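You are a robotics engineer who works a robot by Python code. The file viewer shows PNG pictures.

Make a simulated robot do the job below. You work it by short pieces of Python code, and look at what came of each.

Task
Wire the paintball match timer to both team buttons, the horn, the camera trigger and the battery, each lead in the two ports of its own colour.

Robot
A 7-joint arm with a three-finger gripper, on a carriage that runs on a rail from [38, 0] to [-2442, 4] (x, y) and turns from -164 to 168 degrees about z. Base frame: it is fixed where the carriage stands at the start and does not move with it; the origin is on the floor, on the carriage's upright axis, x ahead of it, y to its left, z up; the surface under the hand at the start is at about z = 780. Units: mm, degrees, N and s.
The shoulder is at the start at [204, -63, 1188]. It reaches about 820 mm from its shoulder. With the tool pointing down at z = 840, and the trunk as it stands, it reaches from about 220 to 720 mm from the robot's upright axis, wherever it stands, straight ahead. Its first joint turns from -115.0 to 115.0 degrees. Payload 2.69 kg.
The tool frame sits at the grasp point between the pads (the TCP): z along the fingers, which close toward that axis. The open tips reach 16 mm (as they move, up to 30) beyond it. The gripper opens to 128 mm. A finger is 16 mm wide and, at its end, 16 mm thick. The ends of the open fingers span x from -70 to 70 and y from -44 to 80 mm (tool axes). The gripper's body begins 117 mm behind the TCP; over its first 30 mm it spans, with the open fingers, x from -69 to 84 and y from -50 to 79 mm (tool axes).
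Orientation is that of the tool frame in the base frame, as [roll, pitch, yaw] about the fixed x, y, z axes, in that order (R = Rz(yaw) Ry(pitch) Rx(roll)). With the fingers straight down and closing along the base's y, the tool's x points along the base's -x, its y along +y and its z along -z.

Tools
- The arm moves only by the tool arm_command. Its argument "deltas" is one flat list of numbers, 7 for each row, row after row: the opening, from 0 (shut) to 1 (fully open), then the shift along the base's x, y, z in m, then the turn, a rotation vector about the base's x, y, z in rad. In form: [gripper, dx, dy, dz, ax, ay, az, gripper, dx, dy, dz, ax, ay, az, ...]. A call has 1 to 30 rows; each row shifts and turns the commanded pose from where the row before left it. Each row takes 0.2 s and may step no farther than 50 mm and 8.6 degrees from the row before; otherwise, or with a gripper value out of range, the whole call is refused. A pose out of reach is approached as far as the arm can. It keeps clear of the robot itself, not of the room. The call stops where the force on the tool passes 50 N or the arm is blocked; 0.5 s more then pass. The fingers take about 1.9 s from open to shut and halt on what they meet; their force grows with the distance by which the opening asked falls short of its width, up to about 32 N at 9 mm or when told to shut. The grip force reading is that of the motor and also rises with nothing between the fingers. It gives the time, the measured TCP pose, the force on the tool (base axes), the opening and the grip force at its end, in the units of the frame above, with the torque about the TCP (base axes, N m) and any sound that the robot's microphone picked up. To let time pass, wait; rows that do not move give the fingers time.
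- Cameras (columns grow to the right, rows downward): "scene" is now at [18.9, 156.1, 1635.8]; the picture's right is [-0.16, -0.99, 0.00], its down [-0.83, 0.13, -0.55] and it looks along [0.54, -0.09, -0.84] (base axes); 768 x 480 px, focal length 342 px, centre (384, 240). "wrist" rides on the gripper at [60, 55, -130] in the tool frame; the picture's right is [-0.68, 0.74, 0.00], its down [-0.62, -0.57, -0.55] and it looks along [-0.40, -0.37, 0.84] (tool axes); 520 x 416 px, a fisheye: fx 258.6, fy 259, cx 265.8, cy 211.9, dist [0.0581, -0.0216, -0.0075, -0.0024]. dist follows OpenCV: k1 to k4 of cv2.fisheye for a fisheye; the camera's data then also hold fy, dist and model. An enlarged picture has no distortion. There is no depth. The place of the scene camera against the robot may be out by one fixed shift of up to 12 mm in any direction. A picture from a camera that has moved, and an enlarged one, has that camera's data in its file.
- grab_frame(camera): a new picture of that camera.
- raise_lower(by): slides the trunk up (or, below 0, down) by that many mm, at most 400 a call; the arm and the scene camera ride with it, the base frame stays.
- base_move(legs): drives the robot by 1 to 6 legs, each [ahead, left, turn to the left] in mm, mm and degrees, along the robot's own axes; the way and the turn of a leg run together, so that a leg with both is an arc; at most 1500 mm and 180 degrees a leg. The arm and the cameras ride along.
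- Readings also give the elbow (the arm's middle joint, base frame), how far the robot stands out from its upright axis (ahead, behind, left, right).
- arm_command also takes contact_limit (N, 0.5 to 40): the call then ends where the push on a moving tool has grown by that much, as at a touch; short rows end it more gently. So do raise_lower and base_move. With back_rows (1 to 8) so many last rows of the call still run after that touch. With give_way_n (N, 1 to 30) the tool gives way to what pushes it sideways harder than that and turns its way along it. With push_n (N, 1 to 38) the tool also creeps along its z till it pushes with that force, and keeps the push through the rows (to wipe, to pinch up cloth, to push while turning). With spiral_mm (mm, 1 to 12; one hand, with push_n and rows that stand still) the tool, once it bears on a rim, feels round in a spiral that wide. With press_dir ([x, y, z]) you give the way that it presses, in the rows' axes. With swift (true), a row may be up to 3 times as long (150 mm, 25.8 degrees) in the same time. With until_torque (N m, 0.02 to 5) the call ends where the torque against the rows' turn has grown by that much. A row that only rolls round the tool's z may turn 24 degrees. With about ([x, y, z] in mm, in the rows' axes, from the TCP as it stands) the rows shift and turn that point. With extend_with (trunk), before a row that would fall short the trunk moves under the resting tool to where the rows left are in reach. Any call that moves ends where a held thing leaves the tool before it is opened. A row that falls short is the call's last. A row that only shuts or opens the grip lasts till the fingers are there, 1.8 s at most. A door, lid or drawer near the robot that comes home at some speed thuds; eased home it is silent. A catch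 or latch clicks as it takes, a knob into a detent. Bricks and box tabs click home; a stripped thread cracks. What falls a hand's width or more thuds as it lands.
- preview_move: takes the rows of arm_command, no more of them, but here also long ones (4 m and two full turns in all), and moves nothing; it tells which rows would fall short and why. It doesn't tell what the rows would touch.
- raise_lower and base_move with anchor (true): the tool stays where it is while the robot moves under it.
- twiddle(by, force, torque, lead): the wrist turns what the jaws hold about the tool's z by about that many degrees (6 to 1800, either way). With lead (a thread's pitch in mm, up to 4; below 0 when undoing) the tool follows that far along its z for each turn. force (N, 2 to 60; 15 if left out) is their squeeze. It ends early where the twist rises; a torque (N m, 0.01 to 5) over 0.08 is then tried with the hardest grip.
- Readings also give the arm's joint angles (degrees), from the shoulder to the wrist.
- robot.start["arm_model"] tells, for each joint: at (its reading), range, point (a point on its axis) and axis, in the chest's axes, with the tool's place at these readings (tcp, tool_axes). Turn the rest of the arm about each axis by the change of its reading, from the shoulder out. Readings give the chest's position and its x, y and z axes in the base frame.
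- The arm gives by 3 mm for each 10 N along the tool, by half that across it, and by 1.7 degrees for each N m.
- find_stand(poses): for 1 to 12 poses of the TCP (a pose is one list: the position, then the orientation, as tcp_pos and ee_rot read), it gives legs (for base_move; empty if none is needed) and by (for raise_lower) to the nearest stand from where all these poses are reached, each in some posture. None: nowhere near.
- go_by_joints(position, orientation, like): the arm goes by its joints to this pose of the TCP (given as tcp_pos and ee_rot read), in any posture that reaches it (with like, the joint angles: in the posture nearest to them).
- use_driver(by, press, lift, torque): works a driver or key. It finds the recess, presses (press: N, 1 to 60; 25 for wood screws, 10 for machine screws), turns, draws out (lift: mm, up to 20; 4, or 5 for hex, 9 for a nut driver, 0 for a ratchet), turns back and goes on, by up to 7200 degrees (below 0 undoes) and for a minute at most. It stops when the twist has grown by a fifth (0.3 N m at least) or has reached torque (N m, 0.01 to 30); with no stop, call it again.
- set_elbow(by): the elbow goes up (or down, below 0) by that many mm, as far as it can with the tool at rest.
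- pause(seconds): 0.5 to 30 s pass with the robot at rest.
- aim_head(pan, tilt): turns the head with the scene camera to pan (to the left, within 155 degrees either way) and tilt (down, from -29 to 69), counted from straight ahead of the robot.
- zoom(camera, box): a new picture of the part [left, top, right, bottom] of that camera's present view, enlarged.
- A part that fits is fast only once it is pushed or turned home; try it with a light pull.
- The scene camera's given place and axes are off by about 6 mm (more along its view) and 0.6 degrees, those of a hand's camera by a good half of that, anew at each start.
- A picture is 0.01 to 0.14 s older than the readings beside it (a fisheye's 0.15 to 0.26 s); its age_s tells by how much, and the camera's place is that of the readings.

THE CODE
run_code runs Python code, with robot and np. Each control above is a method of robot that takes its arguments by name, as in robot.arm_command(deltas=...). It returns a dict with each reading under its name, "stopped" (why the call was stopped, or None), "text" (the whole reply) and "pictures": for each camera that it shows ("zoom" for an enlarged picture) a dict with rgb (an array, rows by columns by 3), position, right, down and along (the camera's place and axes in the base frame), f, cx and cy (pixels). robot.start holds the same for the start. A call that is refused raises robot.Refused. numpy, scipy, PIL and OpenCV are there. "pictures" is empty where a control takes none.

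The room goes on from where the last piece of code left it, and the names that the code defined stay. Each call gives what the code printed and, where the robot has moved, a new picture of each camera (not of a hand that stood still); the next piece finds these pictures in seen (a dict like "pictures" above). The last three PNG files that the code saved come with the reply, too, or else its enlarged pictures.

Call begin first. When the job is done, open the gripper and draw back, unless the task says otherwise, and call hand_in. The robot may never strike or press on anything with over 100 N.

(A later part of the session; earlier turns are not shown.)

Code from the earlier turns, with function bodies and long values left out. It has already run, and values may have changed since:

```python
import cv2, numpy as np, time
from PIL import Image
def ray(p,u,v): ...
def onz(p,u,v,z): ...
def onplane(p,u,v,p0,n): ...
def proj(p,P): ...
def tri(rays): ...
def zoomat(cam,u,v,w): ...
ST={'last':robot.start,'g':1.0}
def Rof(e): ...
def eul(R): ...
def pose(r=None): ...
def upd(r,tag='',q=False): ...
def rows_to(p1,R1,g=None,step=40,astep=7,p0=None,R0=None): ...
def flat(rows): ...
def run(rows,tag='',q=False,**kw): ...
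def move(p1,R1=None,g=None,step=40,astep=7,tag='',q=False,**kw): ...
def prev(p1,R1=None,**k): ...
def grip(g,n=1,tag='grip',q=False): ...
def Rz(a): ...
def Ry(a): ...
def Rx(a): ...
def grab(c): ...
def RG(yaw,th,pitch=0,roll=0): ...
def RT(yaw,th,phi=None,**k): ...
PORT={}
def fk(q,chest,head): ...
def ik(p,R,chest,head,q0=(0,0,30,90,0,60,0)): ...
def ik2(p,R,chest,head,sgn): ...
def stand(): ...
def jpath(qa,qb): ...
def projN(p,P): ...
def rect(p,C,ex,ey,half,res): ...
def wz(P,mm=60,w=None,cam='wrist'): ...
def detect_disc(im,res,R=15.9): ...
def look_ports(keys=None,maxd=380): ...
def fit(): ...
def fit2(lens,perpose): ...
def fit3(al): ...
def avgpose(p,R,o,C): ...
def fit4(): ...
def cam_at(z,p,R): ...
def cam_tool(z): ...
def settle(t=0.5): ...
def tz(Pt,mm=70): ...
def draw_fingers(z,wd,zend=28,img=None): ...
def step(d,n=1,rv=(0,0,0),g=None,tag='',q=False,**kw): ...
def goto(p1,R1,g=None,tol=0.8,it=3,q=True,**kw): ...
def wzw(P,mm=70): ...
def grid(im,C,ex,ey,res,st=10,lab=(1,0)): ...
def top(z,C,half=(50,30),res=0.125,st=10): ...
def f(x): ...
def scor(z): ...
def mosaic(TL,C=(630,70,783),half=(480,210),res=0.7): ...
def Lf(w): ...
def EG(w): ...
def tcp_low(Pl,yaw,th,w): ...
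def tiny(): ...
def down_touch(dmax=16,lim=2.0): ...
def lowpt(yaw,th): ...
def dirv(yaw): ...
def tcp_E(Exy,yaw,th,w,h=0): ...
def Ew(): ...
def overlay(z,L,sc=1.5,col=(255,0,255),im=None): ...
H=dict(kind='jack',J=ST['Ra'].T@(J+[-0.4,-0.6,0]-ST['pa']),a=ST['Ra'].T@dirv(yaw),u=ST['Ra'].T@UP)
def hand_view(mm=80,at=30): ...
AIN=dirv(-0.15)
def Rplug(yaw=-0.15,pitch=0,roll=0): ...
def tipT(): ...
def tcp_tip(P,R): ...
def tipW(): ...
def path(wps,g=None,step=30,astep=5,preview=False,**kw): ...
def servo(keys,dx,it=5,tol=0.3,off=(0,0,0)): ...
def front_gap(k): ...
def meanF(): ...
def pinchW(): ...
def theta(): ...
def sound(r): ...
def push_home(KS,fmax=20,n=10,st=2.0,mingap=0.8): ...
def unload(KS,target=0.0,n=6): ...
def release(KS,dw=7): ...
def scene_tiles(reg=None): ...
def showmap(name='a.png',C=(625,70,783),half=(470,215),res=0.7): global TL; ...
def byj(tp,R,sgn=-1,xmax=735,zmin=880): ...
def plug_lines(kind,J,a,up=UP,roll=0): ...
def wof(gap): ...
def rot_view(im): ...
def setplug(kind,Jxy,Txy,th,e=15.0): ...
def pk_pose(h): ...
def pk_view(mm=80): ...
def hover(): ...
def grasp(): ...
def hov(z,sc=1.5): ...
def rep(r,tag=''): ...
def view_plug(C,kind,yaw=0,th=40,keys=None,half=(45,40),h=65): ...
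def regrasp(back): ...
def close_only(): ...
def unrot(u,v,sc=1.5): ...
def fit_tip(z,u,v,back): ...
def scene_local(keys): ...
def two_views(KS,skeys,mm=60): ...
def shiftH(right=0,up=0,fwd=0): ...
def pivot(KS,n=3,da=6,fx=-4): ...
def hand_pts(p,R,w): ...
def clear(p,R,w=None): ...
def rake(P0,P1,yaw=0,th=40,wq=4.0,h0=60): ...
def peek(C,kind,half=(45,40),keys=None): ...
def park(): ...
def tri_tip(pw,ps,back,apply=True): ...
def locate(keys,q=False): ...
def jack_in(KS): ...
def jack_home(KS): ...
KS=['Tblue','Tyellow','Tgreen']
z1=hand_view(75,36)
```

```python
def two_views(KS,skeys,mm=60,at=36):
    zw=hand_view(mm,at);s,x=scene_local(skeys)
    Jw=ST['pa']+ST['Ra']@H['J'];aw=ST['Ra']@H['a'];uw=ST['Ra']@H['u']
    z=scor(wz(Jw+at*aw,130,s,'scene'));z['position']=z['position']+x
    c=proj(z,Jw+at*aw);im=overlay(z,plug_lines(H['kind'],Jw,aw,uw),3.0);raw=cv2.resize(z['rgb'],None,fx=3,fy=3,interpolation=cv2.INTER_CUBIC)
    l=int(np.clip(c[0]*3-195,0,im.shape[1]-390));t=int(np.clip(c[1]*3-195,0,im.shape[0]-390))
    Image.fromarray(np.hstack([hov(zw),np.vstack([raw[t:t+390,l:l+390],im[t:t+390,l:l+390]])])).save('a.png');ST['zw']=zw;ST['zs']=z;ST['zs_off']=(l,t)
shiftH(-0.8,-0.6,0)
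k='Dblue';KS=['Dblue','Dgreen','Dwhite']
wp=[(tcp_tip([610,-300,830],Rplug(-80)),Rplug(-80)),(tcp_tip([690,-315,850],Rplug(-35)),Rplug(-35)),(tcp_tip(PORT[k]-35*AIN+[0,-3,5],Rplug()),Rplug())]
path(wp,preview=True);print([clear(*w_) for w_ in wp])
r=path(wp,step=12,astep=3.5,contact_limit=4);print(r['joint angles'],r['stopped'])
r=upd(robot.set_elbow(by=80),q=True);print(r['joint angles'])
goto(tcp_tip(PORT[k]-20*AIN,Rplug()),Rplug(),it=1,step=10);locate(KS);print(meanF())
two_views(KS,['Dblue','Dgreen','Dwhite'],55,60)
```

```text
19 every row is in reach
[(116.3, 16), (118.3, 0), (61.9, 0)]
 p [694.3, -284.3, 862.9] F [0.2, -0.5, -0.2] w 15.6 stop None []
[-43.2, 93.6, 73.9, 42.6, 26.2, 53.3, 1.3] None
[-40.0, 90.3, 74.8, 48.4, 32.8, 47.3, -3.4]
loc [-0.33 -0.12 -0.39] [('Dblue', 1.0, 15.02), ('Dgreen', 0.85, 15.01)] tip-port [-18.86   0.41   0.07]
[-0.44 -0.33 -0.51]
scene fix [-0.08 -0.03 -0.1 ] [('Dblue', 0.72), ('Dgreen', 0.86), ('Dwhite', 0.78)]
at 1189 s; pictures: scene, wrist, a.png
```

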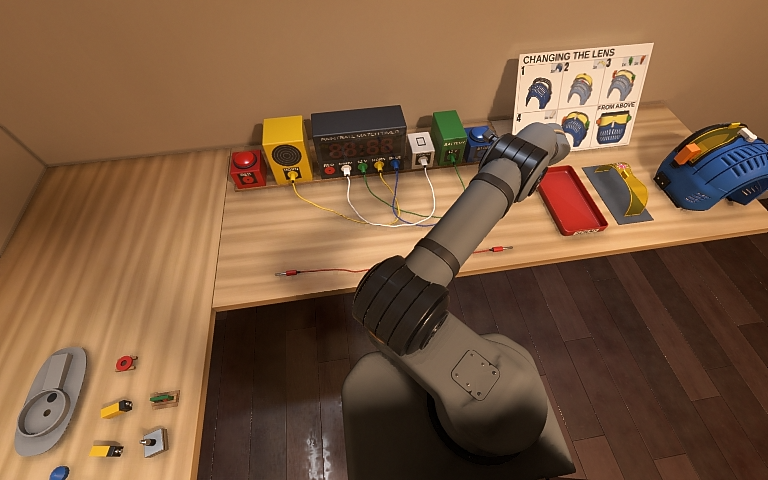

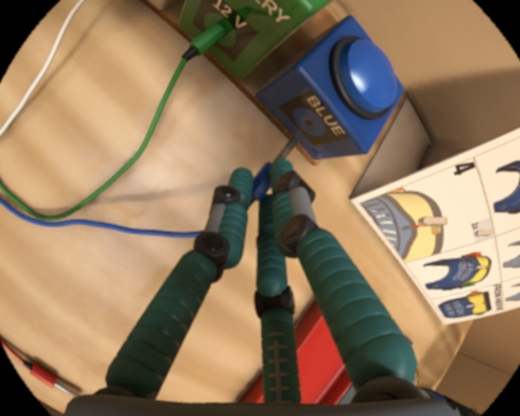

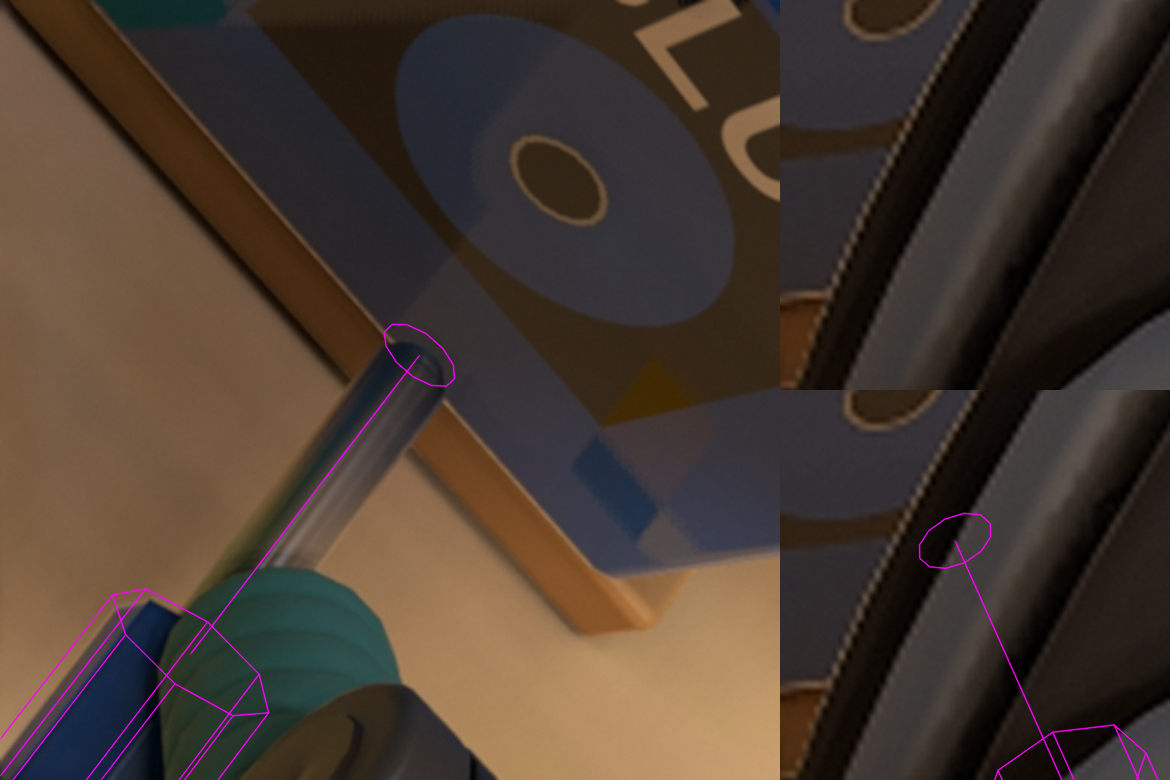

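```python
shiftH(0.15,0.1,-0.3)
path([(tcp_tip(PORT[k]+25*AIN,Rplug()),Rplug()),(tcp_tip(PORT[k]+25*AIN,Rplug())+[-6,0,-7],Rplug(pitch=21))],preview=True)
jack_in(KS);print(ST['last']['joint angles'])
```

```text
7 every row is in reach
  err [10.84 -1.17 -0.53] [-0.7, 0.2, -1.6]
  err [ 0.93 -0.1  -0.26] [0.7, 0.6, 0.3]
axis [57.3  -0.06  0.19]
  err [ 6.99 -0.1  -0.33] [0.1, -0.1, 0.2]
  err [-0.95 -0.01 -0.32] [1.4, -0.2, -0.5]
  err [ 0.55 -0.24 -0.13] [-0.4, 0.7, -0.5]
axis [57.3  -0.07  0.19]
loc [ 0.78  0.5  -0.13] [('Dblue', 0.93, 15.19), ('Dgreen', 0.83, 15.22)] tip-port [ 8.37  0.09 -0.46]
None [-0.35  0.35 -0.09]
loc [-0.5   0.08 -0.31] [('Dblue', 0.82, 14.98), ('Dgreen', 0.85, 14.94)] tip-port [15.75  0.11 -0.56]
[-3.03 -1.09 -0.37] 9.035556952254453
pinch [-33.84  -0.51   0.54] F [-3.86  0.03 -0.22] T [-0.01, 0.12, -0.05] gap 7.6 w 15.6 [] []
pinch [-32.85  -0.58   0.76] F [-6.72  0.46 -0.23] T [-0.01, 0.19, 0.03] gap 6.6 w 15.6 [] []
pinch [-32.01  -0.61   0.82] F [-9.48  0.98  0.17] T [0.05, 0.22, -0.01] gap 5.7 w 15.6 [] []
pinch [-31.44  -0.71   0.94] F [-11.71   2.37   0.44] T [0.04, 0.22, 0.06] gap 5.1 w 15.6 [] []
pinch [-28.29  -0.53   0.67] F [-8.39  1.02 -0.08] T [0.02, 0.25, 0.02] gap 2.0 w 15.6 [] []
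[-28.5, 73.5, 77.8, 43.1, 30.1, 45.6, 4.8]
at 1217 s; pictures: scene, wrist, a.png
```

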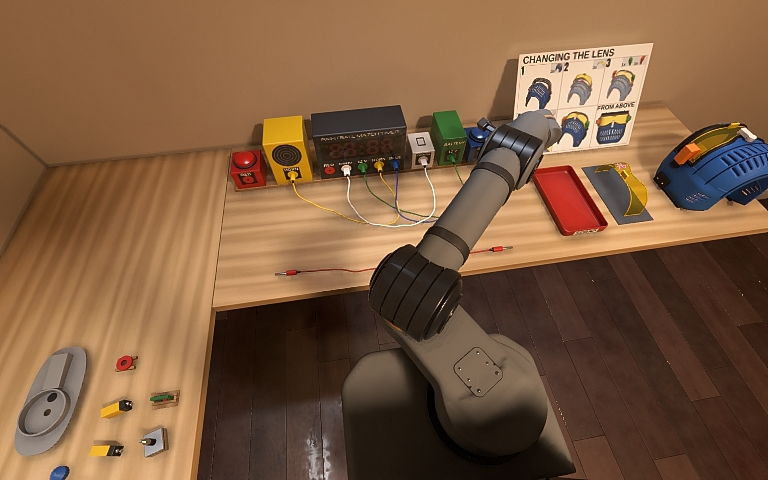

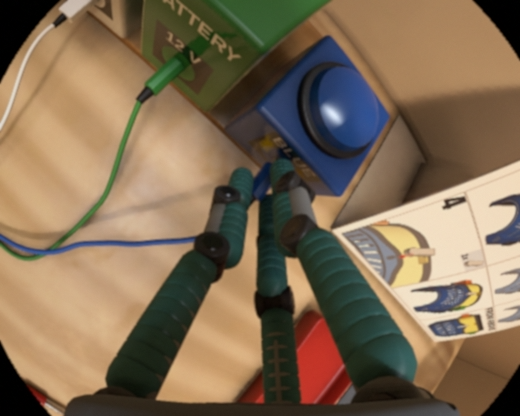

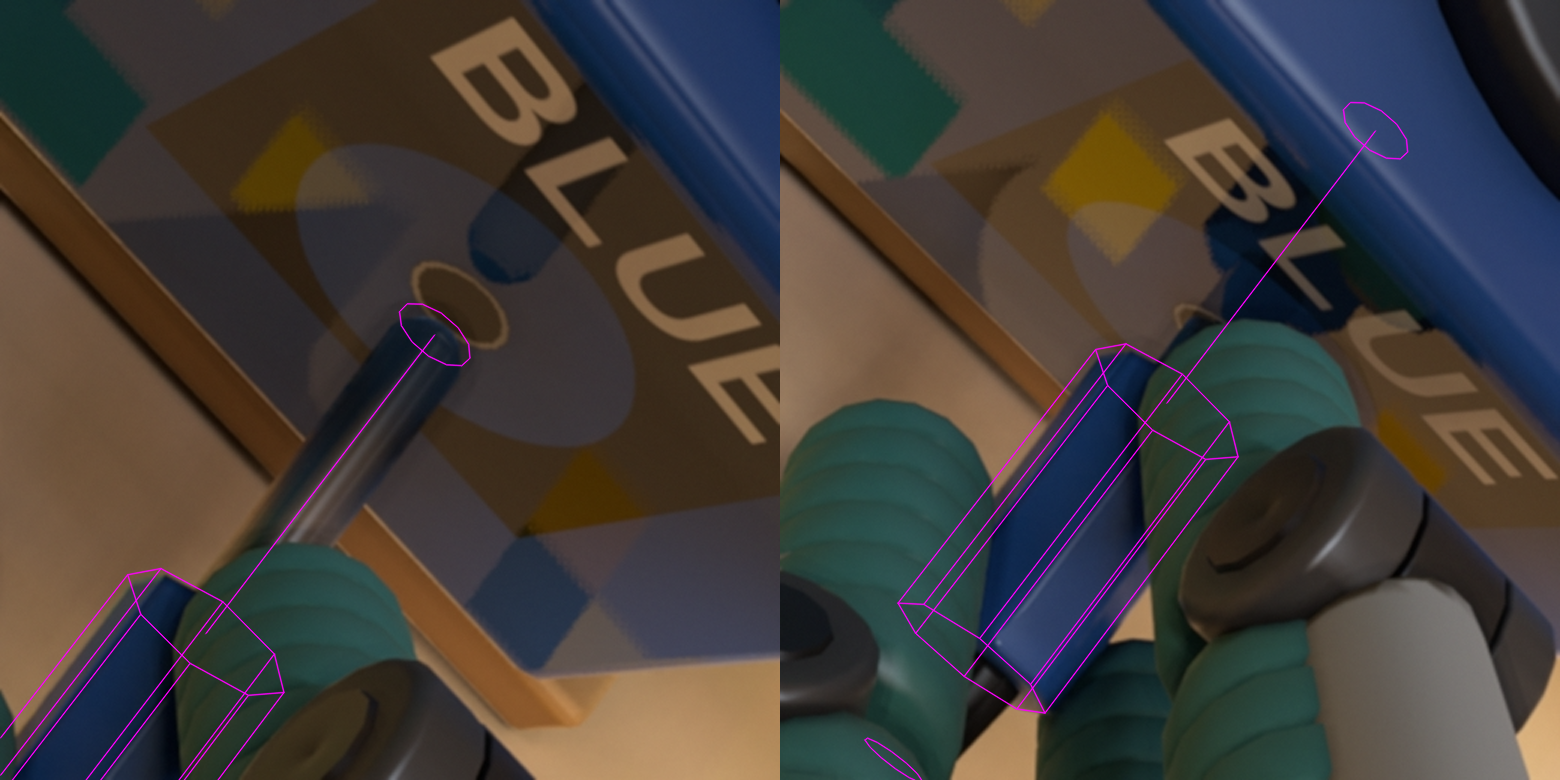

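```python
jack_home(KS);print(ST['last']['joint angles'])
```

```text
unl [-28.32  -0.4    0.45] [-4.85 -0.01 -0.48]
  unl [-28.39  -0.38   0.29] [-3.23 -1.02 -0.7 ]
piv [-28.52  -0.39   0.82] 42.0 [-3.61  0.18 -2.1 ] [0.01, 0.18, 0.02] 4.0 15.6 []
piv [-28.61  -0.47   1.39] 47.4 [-3.55 -0.07 -2.98] [-0.01, 0.19, -0.02] 6.0 15.6 []
piv [-28.31  -0.22   0.35] 52.9 [-3.73 -0.33 -1.66] [-0.04, 0.16, -0.05] 8.0 15.6 []
piv [-28.49  -0.26   0.99] 58.0 [-3.27  0.48 -2.36] [0.02, 0.21, 0.06] 10.4 15.6 []
pinch [-28.54  -0.35   1.05] F [-7.54  1.74 -0.8 ] T [0.04, 0.21, 0.1] gap 10.5 w 15.6 [] []
pinch [-28.07  -0.3    1.  ] F [-8.79  1.36  0.03] T [0.05, 0.17, 0.07] gap 10.0 w 15.6 [] []
pinch [-26.08   0.07   0.26] F [-8.81  0.97 -0.74] T [0.03, 0.21, 0.03] gap 8.0 w 15.6 [] []
pinch [-23.82  -0.01   0.41] F [-8.99  0.67  0.36] T [0.03, 0.18, 0.07] gap 5.8 w 15.6 [] []
pinch [-21.94  -0.26   0.99] F [-9.04  0.79  0.39] T [0.01, 0.18, 0.06] gap 3.9 w 15.6 ['heard: snap'] []
pinch [-21.5   -0.33   0.99] F [-11.56   1.51   0.97] T [0.02, 0.25, 0.08] gap 3.4 w 15.6 [] []
pinch [-21.51  -0.35   1.02] F [-15.66   1.87   0.89] T [0.06, 0.29, 0.08] gap 3.4 w 15.6 [] []
pinch [-21.59  -0.47   1.22] F [-19.48   3.45   1.36] T [0.06, 0.32, 0.11] gap 3.4 w 15.6 [] []
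[-44.3, 95.4, 93.9, 27.1, 61.0, 50.1, -25.4]
at 1245 s; pictures: scene, wrist, a.png
```

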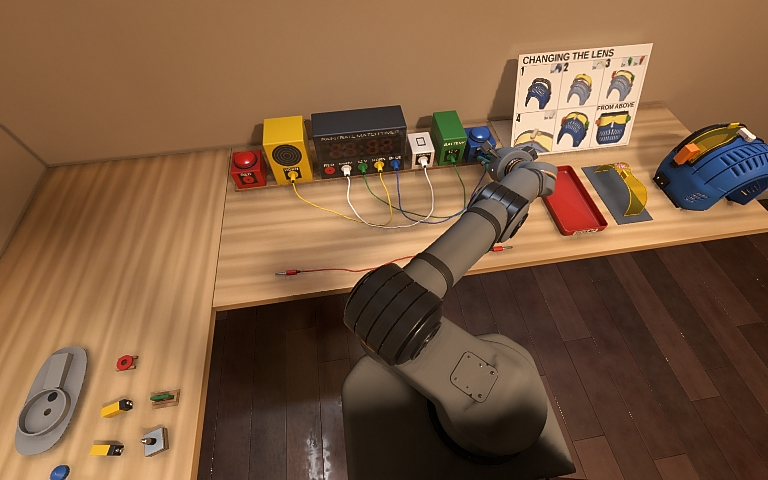

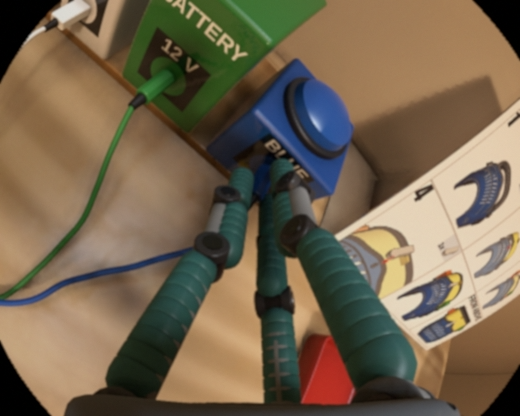

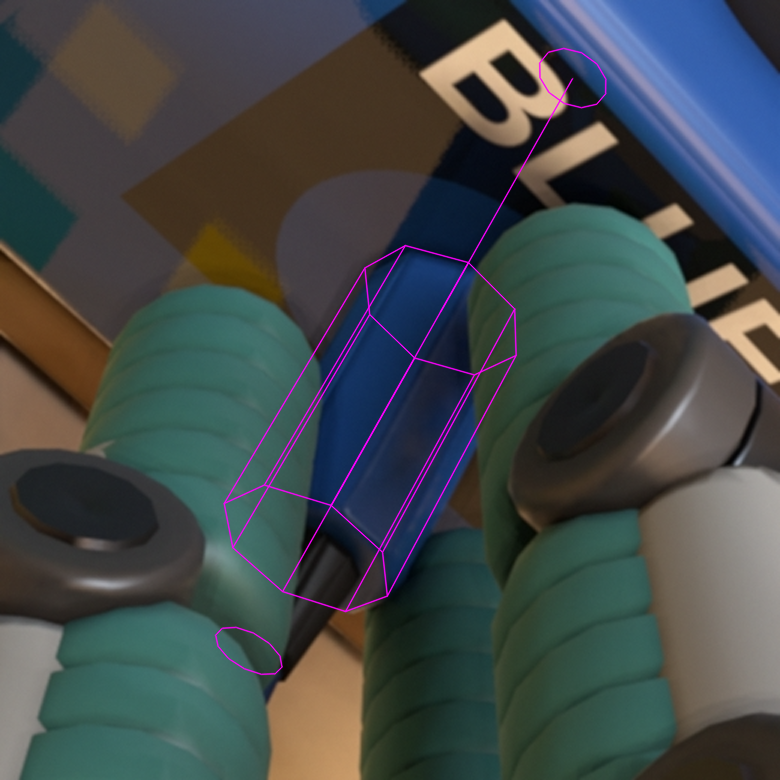

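```python
unload(KS,2.0);unload(KS,0);release(KS,dw=7)
park();showmap()
```

```text
unl [-21.24  -0.08   0.56] [-7.02 -1.42 -1.27]
  unl [-21.63  -0.2    1.05] [-1.54 -1.94 -0.41]
  unl [-21.64  -0.12   1.15] [ 3.46 -3.11 -1.2 ]
  unl [-21.61  -0.15   1.09] [ 1.75 -2.37 -0.76]
  unl [-21.42  -0.03   0.84] [ 0.21 -2.61  1.86]
open [-1.48  1.14 -0.17] 0.8
byj [ 50.   0.  38. 108. -83. -38. 153.] 0.0 min [ 536.66 -601.15  917.3 ] max [ 637.58 -399.45  985.9 ]
[48.6, 1.7, 37.8, 107.7, -83.4, -38.0, 153.3] [620.2, -400.0, 969.8]
at 1265 s; pictures: scene, wrist, a.png
```

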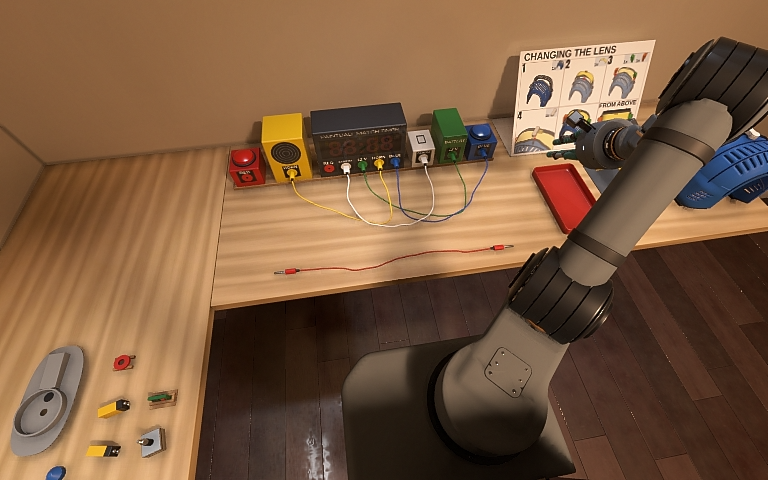

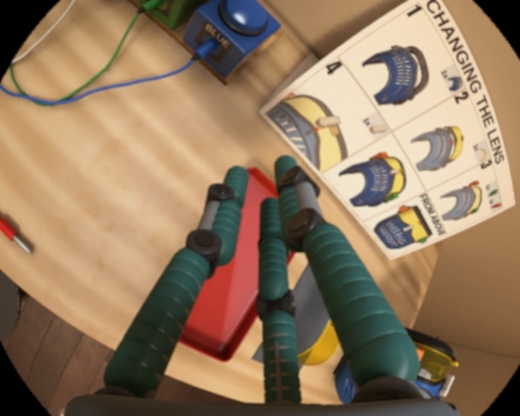

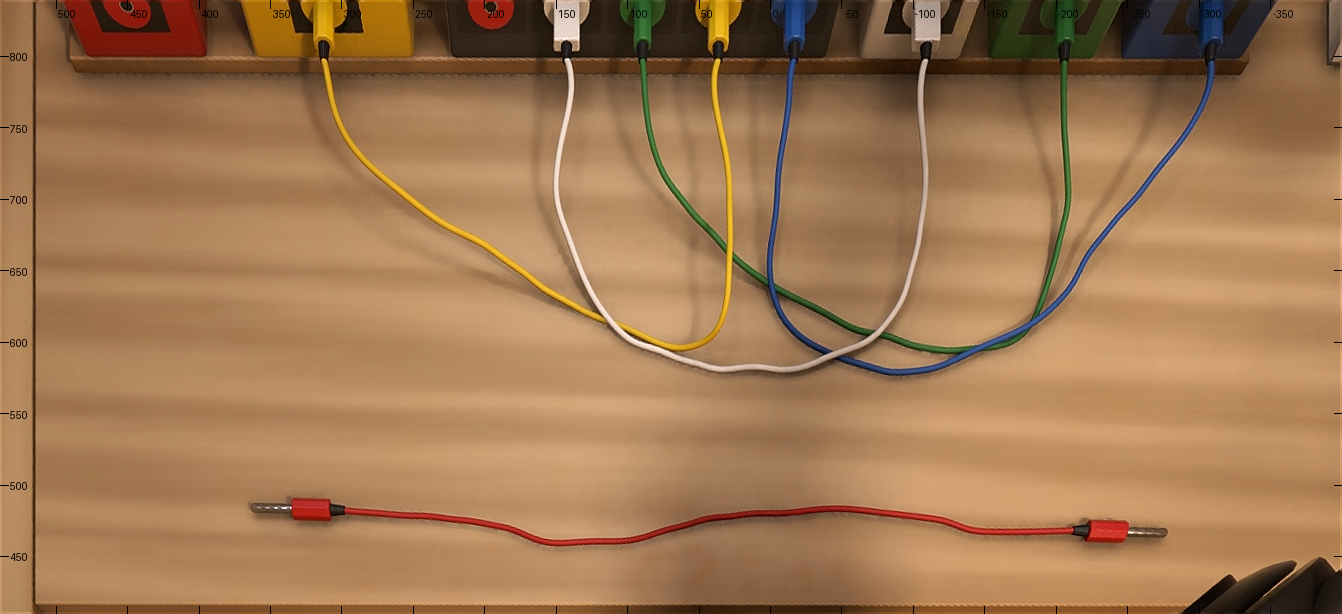

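```python
path([([600,100,970],RT(35,45)),([525,280,930],RT(87,37))],q=True,g=0.2);print(ST['last']['joint angles'])
goto(tcp_E([525,300],87,37,26,60),RT(87,37),it=0);peek([483,332],'jack',half=(45,30))
```

```text
[-34.6, 30.3, 30.9, 126.0, -99.9, -47.0, 139.2]
cam [ 463.93  259.71 1012.49] [-37.9, 33.3, 41.9, 124.5, -89.0, -43.7, 123.7]
at 1274 s; pictures: scene, wrist, a.png
```

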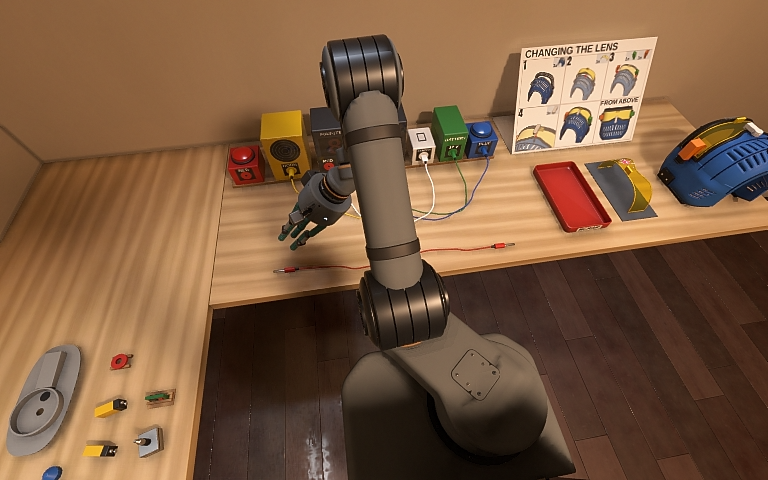

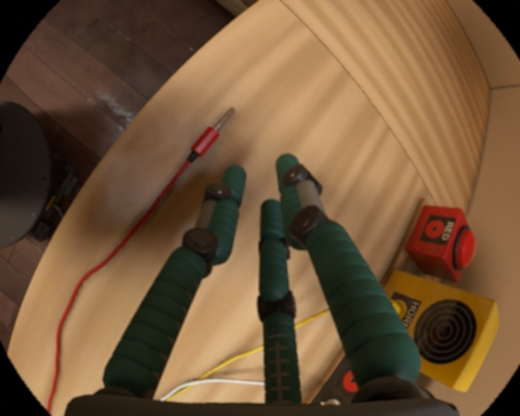

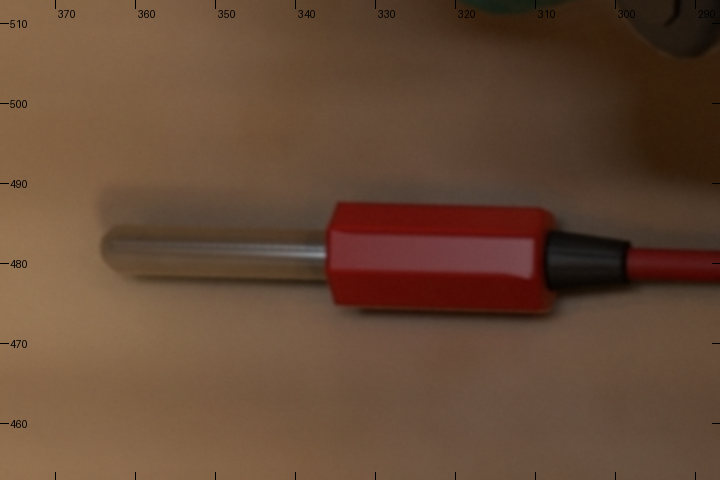

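```python
setplug('jack',[480.0,298.5],[481.8,364.2],37,14.8)
hover()
z0=grasp()
step([0,0,5],4,q=True);settle(1);print(ST['last']['gripper_width'])
step([5,5,20],4,q=True);settle()
two_views(KS,['Dred','Dyellow'],55,60)
```

```text
len 65.72465290893516 yaw 88.430645195251 J [480.   298.61 785.8 ]
at [479.94 302.43 832.81] err [-0.18 -0.37  0.23] [-0.06 -0.   -0.06]
[-49.1, 46.1, 49.3, 128.0, -77.8, -43.0, 105.5]
touch True [478.34 311.88 784.28]
pre [-0.13 -0.2   2.98] 19.2
closed w 15.9 F [-0.02  0.12 -0.12] E along/left/z 14.497395331025135 1.7486246835744015 5.334760918930328
15.9
scene fix [-0.4  -0.06  0.29] [('Dred', 0.97), ('Dyellow', 0.88)]
at 1297 s; pictures: scene, wrist, a.png
```

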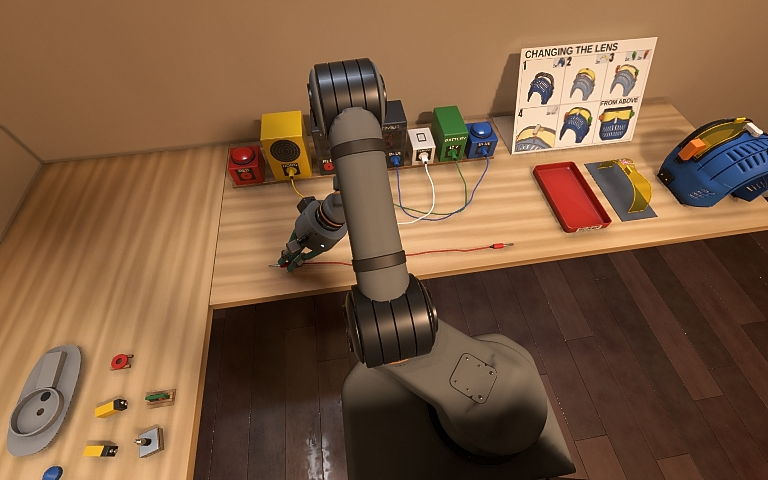

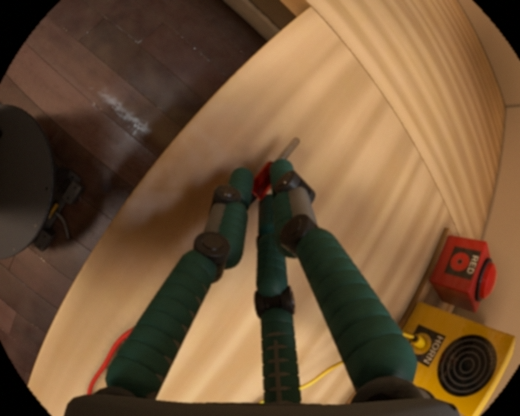

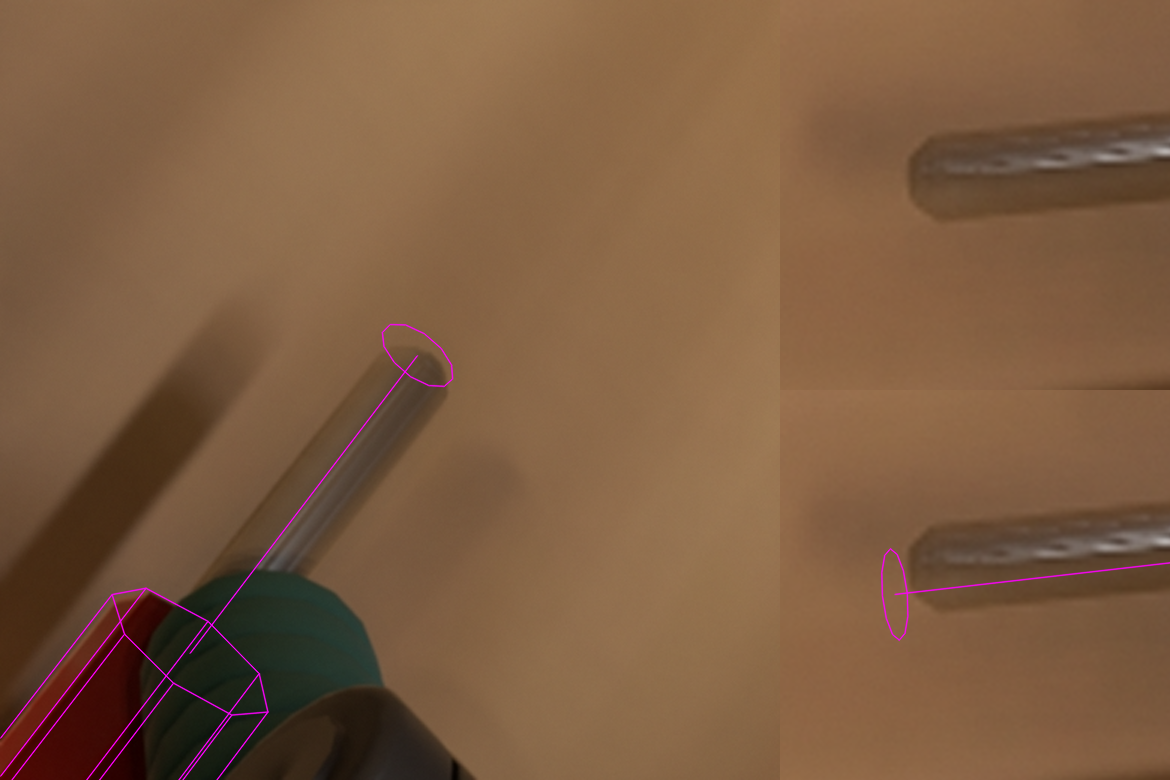

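```python
shiftH(0.4,0.3,-0.7)
k='Dred';KS=['Dred','Dyellow','Tred']
wp=[(tcp_tip([560,470,835],Rplug(75)),Rplug(75)),(tcp_tip([660,480,850],Rplug(40)),Rplug(40)),(tcp_tip(PORT[k]-35*AIN+[0,3,8],Rplug()),Rplug())]
path(wp+[(tcp_tip(PORT[k]+25*AIN,Rplug()),Rplug())],preview=True);print([clear(*w_) for w_ in wp])
r=path(wp,step=12,astep=3.5,contact_limit=4);print(r['joint angles'],r['stopped'])
locate(KS);Image.fromarray(hov(hand_view(75,50))).save('a.png')
path([(tcp_tip(PORT[k]+25*AIN,Rplug()),Rplug()),(tcp_tip(PORT[k]+25*AIN,Rplug())+[0,0,-7],Rplug(pitch=21))],preview=True)
```

```text
25 every row is in reach
[(180.7, 17), (146.2, 0), (60.7, 0)]
 p [693.0, 438.4, 864.8] F [0.1, -0.2, -0.3] w 15.9 stop None []
[-83.3, 49.4, 74.0, 46.0, -47.6, 39.4, 140.8] None
loc [ 0.24 -0.74  0.97] [('Dred', 1.0, 15.12), ('Dyellow', 0.88, 15.16), ('Tred', 0.98, 15.14)] tip-port [-34.66   2.38   9.54]
7 every row is in reach
at 1313 s; pictures: scene, wrist, a.png
```

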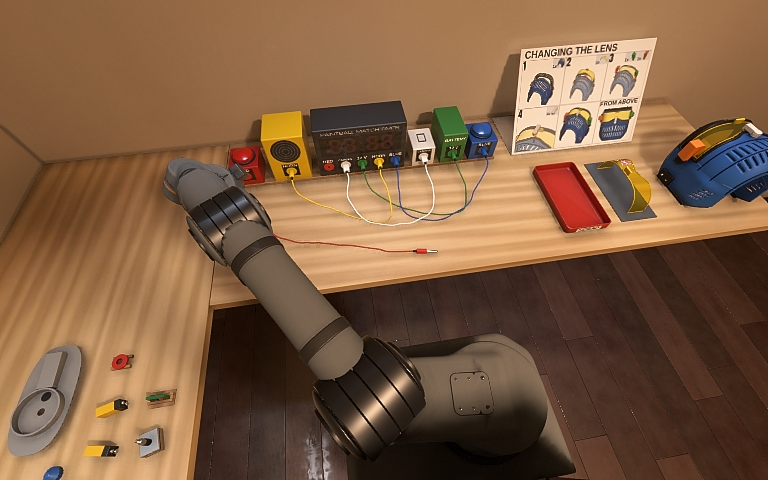

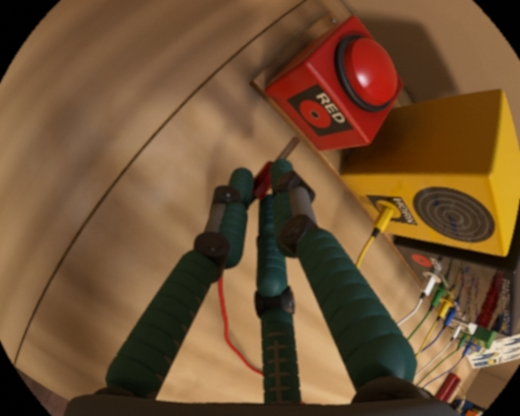

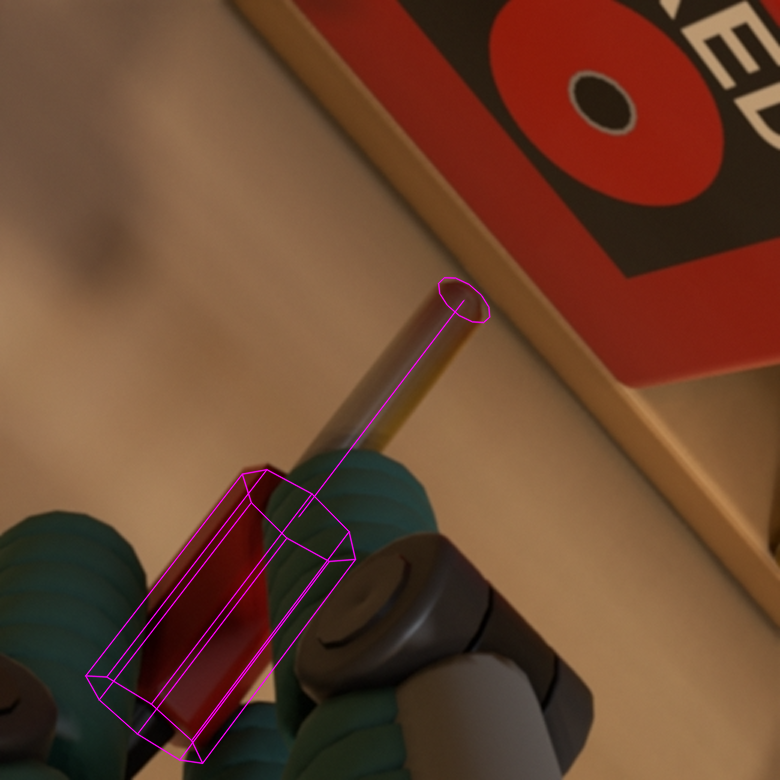

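```python
shiftH(0,0,0.5)
jack_in(KS);print(ST['last']['joint angles'])
```

```text
err [ 9.77 -0.74 -0.93] [-0.4, 0.3, 0.1]
  err [ 0.03  0.03 -0.73] [-0.1, 0.7, -0.5]
axis [57.3  -0.21  0.28]
  err [ 5.98 -0.02 -0.87] [-0.1, -0.6, 1.2]
  err [0.03 0.15 0.04] [-0.5, 0.8, -0.4]
axis [57.3  -0.23  0.32]
loc [-0.01 -0.6   0.22] [('Dred', 0.94, 15.08), ('Dyellow', 0.88, 15.09), ('Tred', 0.87, 15.09)] tip-port [ 8.91 -0.4  -0.9 ]
None [-0.86  0.42  1.33]
loc [-0.02  0.26 -0.01] [('Dred', 0.88, 15.1), ('Dyellow', 0.85, 15.1), ('Tred', 0.93, 15.07)] tip-port [14.35 -0.16 -1.77]
[-6.95 -0.64  0.9 ] 11.28670787563033
pinch [-36.11   0.53  -1.51] F [-6.98 -1.58  1.35] T [-0.05, 0.15, -0.02] gap 9.7 w 15.9 [] []
pinch [-35.47   0.48  -1.42] F [-8.64 -0.78  1.53] T [-0.02, 0.26, -0.04] gap 9.1 w 15.9 [] []
pinch [-35.34   0.46  -1.26] F [-11.28  -0.4    0.66] T [-0.02, 0.28, -0.01] gap 8.8 w 15.9 [] []
pinch [-34.25   0.64  -1.08] F [-13.38  -1.85   1.79] T [-0.04, 0.36, -0.1] gap 7.7 w 15.9 [] []
pinch [-33.17   0.52  -0.83] F [-14.78  -1.07   1.66] T [-0.04, 0.47, -0.01] gap 6.6 w 15.9 [] []
pinch [-29.71   0.67  -0.44] F [-12.38  -0.98   1.09] T [0.0, 0.37, 0.01] gap 3.2 w 15.9 [] []
pinch [-28.19   0.04  -0.69] F [-11.6    0.05   0.72] T [0.01, 0.33, 0.03] gap 1.7 w 15.9 [] []
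[-61.0, 25.8, 81.1, 32.0, -44.5, 47.0, 132.8]
at 1345 s; pictures: scene, wrist, a.png
```

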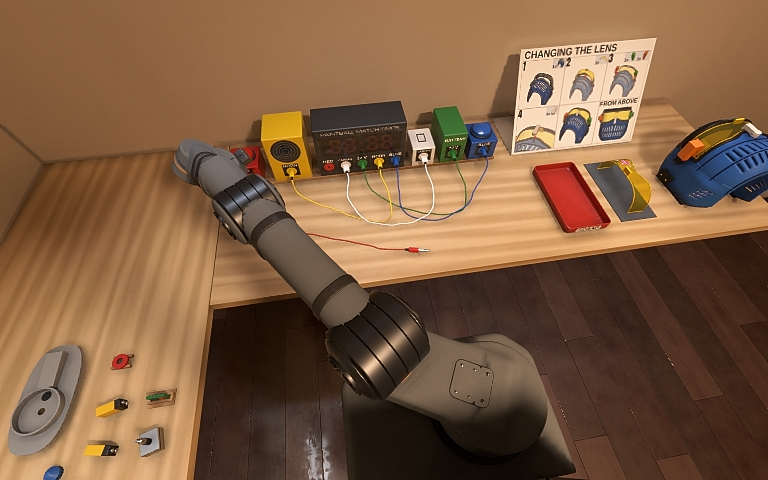

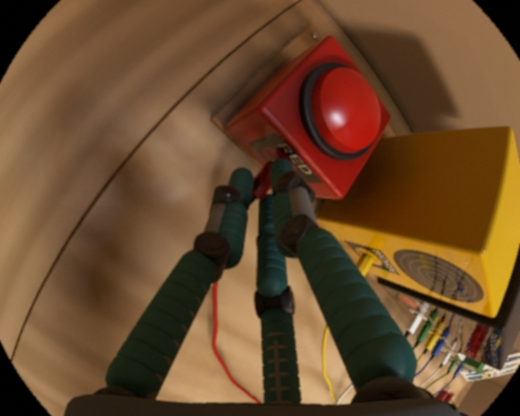

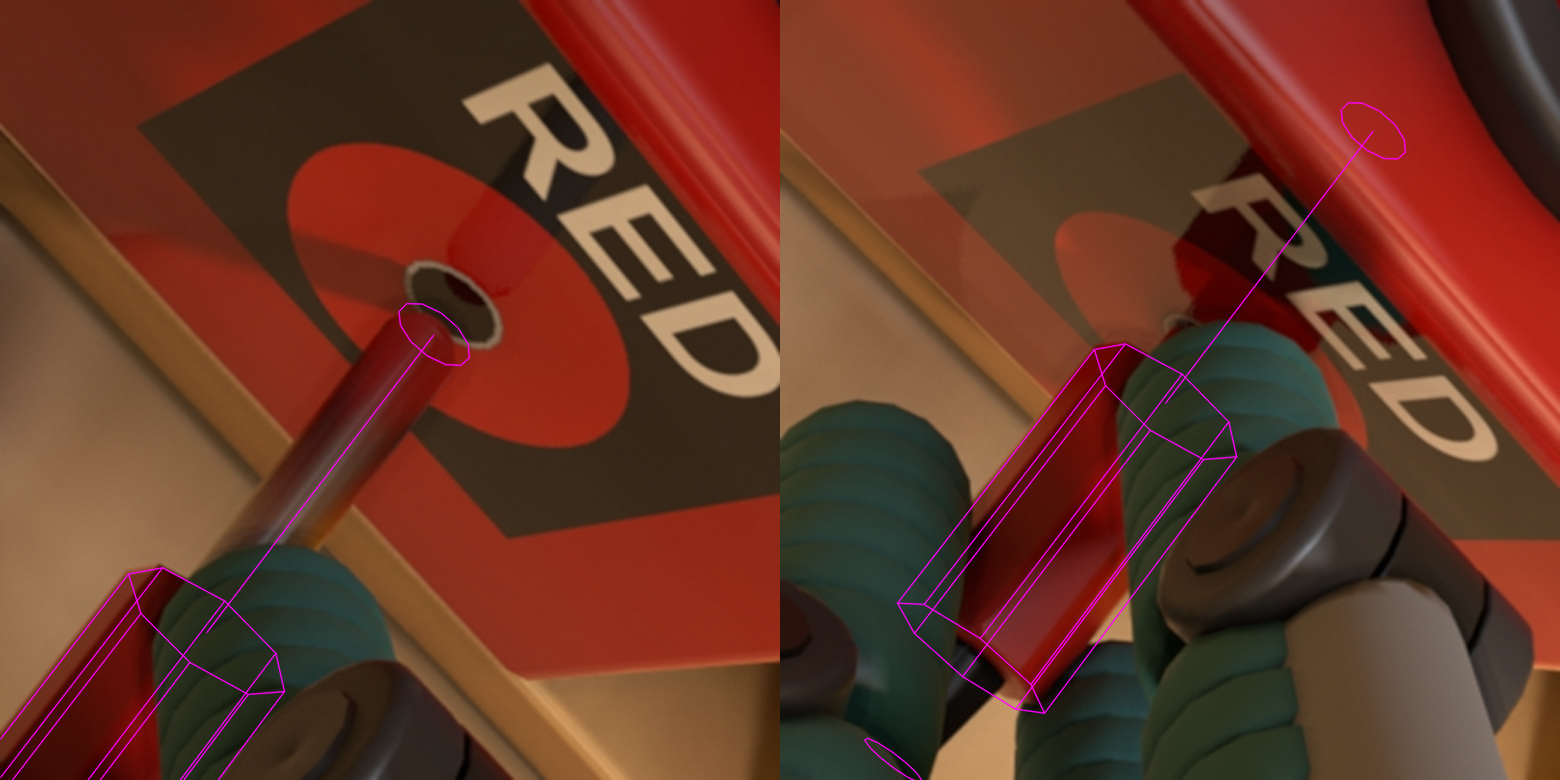

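```python
jack_home(KS);print(ST['last']['joint angles'])
```

```text
unl [-27.56  -0.24  -0.65] [-6.97  0.37 -1.  ]
  unl [-27.91  -0.06  -0.38] [-3.72  1.72  0.05]
piv [-27.65   0.25   0.37] 42.4 [-3.87  0.74 -2.21] [0.04, 0.21, 0.03] 3.1 15.9 []
piv [-27.2   -0.59  -0.21] 47.8 [-4.01  1.79 -1.42] [0.07, 0.2, 0.04] 4.6 15.9 []
piv [-27.5    0.13   0.58] 52.8 [-3.34  0.43 -2.26] [0.01, 0.18, 0.07] 7.0 15.9 []
piv [-27.35   0.34   0.87] 58.5 [-1.7   0.36 -2.84] [0.04, 0.19, 0.02] 9.4 15.9 []
pinch [-27.35   0.53   0.61] F [-7.29 -1.15  0.63] T [-0.04, 0.14, -0.06] gap 9.4 w 15.9 [] []
pinch [-26.73   0.73   1.01] F [-8.96 -1.87  0.55] T [-0.06, 0.19, -0.12] gap 8.8 w 15.9 [] []
pinch [-24.89  -0.27   0.42] F [-8.9  -1.62 -0.45] T [-0.03, 0.23, -0.08] gap 6.9 w 15.9 [] []
pinch [-22.7   -0.32   0.82] F [-9.06 -0.48  0.11] T [0.04, 0.18, -0.02] gap 4.7 w 15.9 ['heard: snap'] []
pinch [-22.53   0.17   0.71] F [-12.24  -1.83   0.39] T [-0.03, 0.18, -0.07] gap 4.5 w 15.9 [] []
pinch [-22.22  -0.38   0.58] F [-16.75  -2.23   1.49] T [-0.08, 0.28, -0.06] gap 4.1 w 15.9 [] []
pinch [-22.41   0.44   0.88] F [-20.08  -3.14   0.52] T [0.01, 0.33, -0.05] gap 4.2 w 15.9 [] []
[-89.4, 56.2, 99.2, 11.6, -71.8, 37.1, 157.8]
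at 1372 s; pictures: scene, wrist, a.png
```

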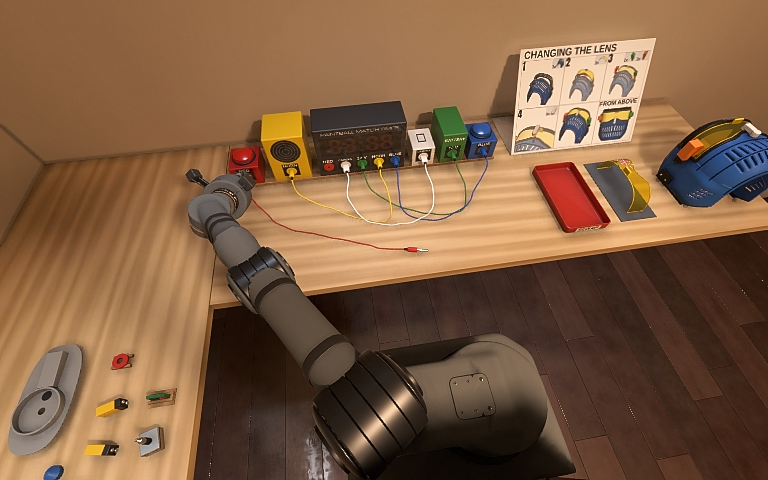

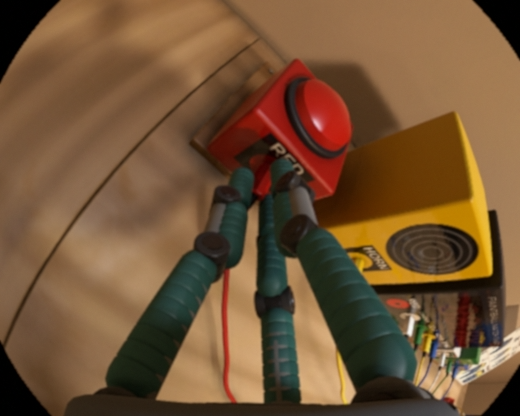

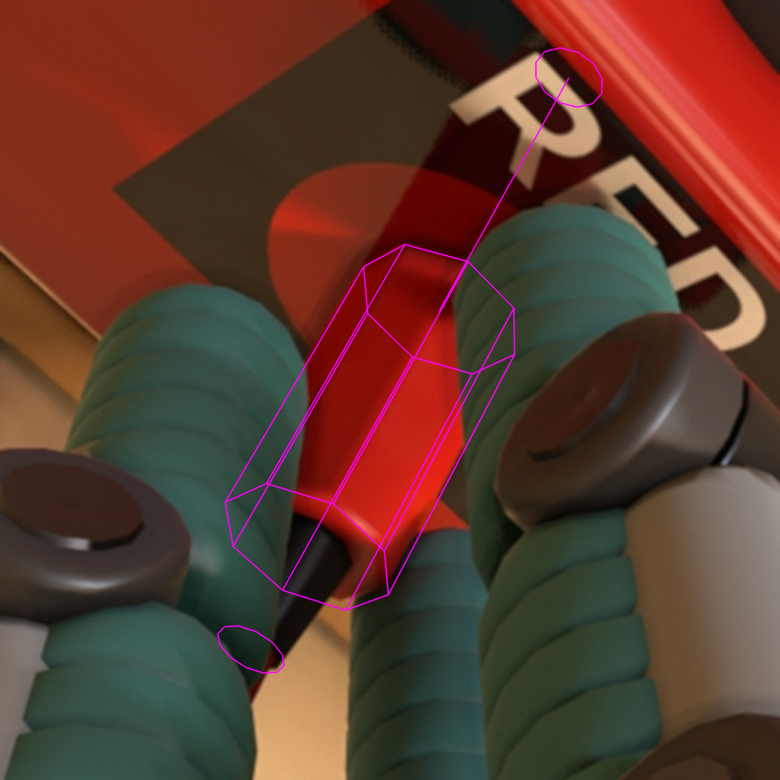

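```python
unload(KS,2.0);unload(KS,0);release(KS,dw=7)
park();showmap()
```

```text
unl [-22.26  -0.09   0.55] [-6.5   2.   -2.52]
  unl [-22.18  -0.11   0.66] [-1.35  2.96 -1.91]
  unl [-22.36  -0.06   0.81] [ 2.18  2.73 -1.63]
  unl [-22.3   -0.38   0.57] [ 2.27  2.93 -1.33]
  unl [-22.15  -0.15   0.35] [-1.48  1.96  1.85]
  unl [-22.31   0.12   0.34] [0.14 1.36 0.47]
no port seen
open [-0.4   0.03  0.05] 2.2
byj [ 50.   0.  35. 107. -88. -38. 159.] 0.0 min [ 620.   -400.    911.96] max [945.97 436.56 973.45]
byj NOT done
at 1390 s; pictures: scene, wrist, a.png
```

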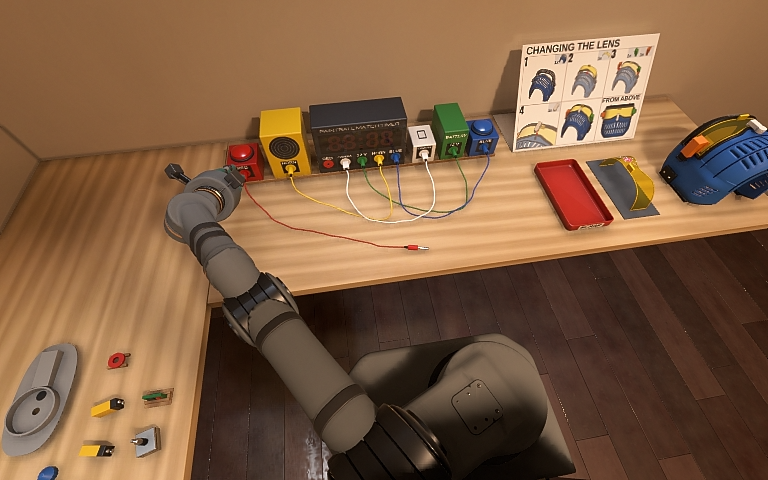

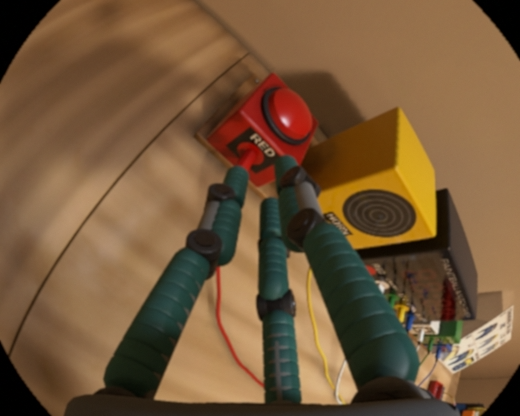

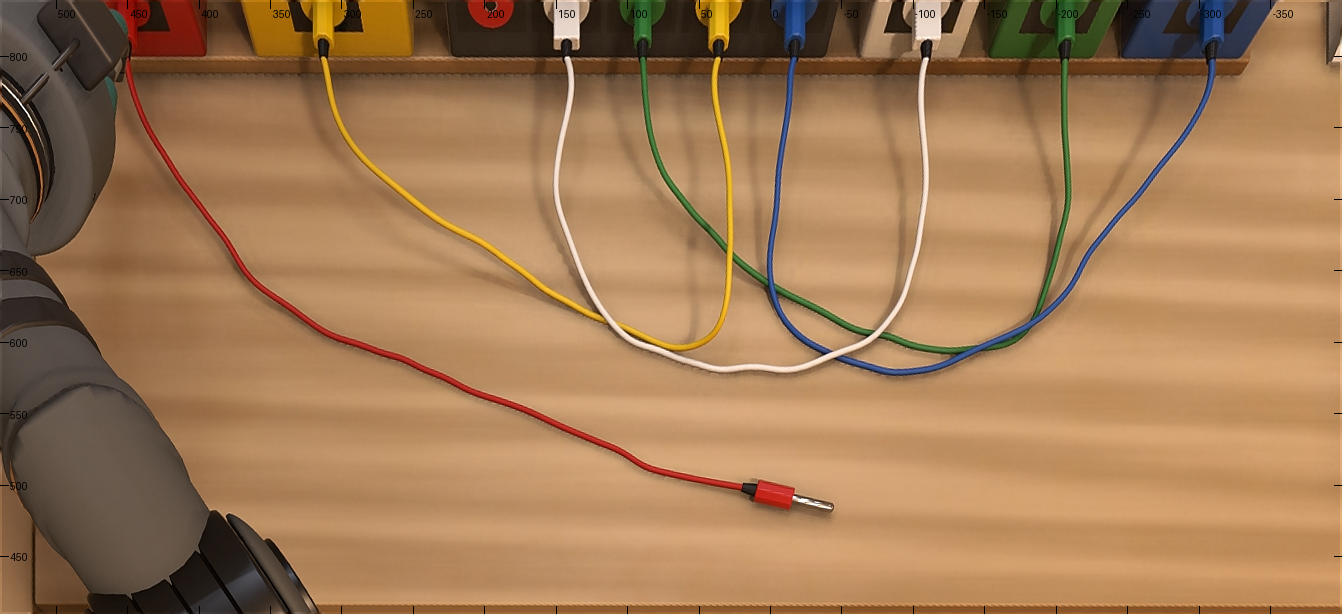

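```python
print(ST['last']['text'])
p,R=pose()
prev([p[0],p[1],p[2]+60],R);prev([p[0]-20,p[1]-80,p[2]+40],R)
```

```text
time_s: 1390.3
tcp_pos: [694.4, 433.8, 911.0]
ee_rot: [121.3, 0.1, 89.9]
ft_force: [0.4, -0.2, 0.1]
mean force: [-0.13, 0.11, -0.05]
ft_torque: [-0.06, 0.03, -0.02]
gripper_width: 22.3
grip_force: 0.1
joint angles: [-112.9, 78.9, 95.1, 3.5, -61.7, 45.3, 140.1]
elbow: [256.3, 301.8, 1055.1]
trunk travel left (down, up): [-734.0, 256.0]
robot x, y, heading: [26.3, 0.9, 0.2]
stands out: [708.0, 2679.0, 518.0, 219.0]
chest position: [26.6, 0.1, 1117.1]
chest axes: [[1.0, 0.0001, 0.0], [-0.0001, 1.0, 0.0], [0.0, 0.0, 1.0]]
head pan, tilt: [-9.1, 56.9]
every row is in reach
would fall short: row 1, 2, 3 (row 1: joint 1, 4 at its end (1 is at the shoulder); short by 29.0 mm and 0.0 degrees; another posture of the arm reaches the last pose; with extend_with the robot looks for a place from which the rows are in reach)
at 1390 s; pictures: scene, wrist
```

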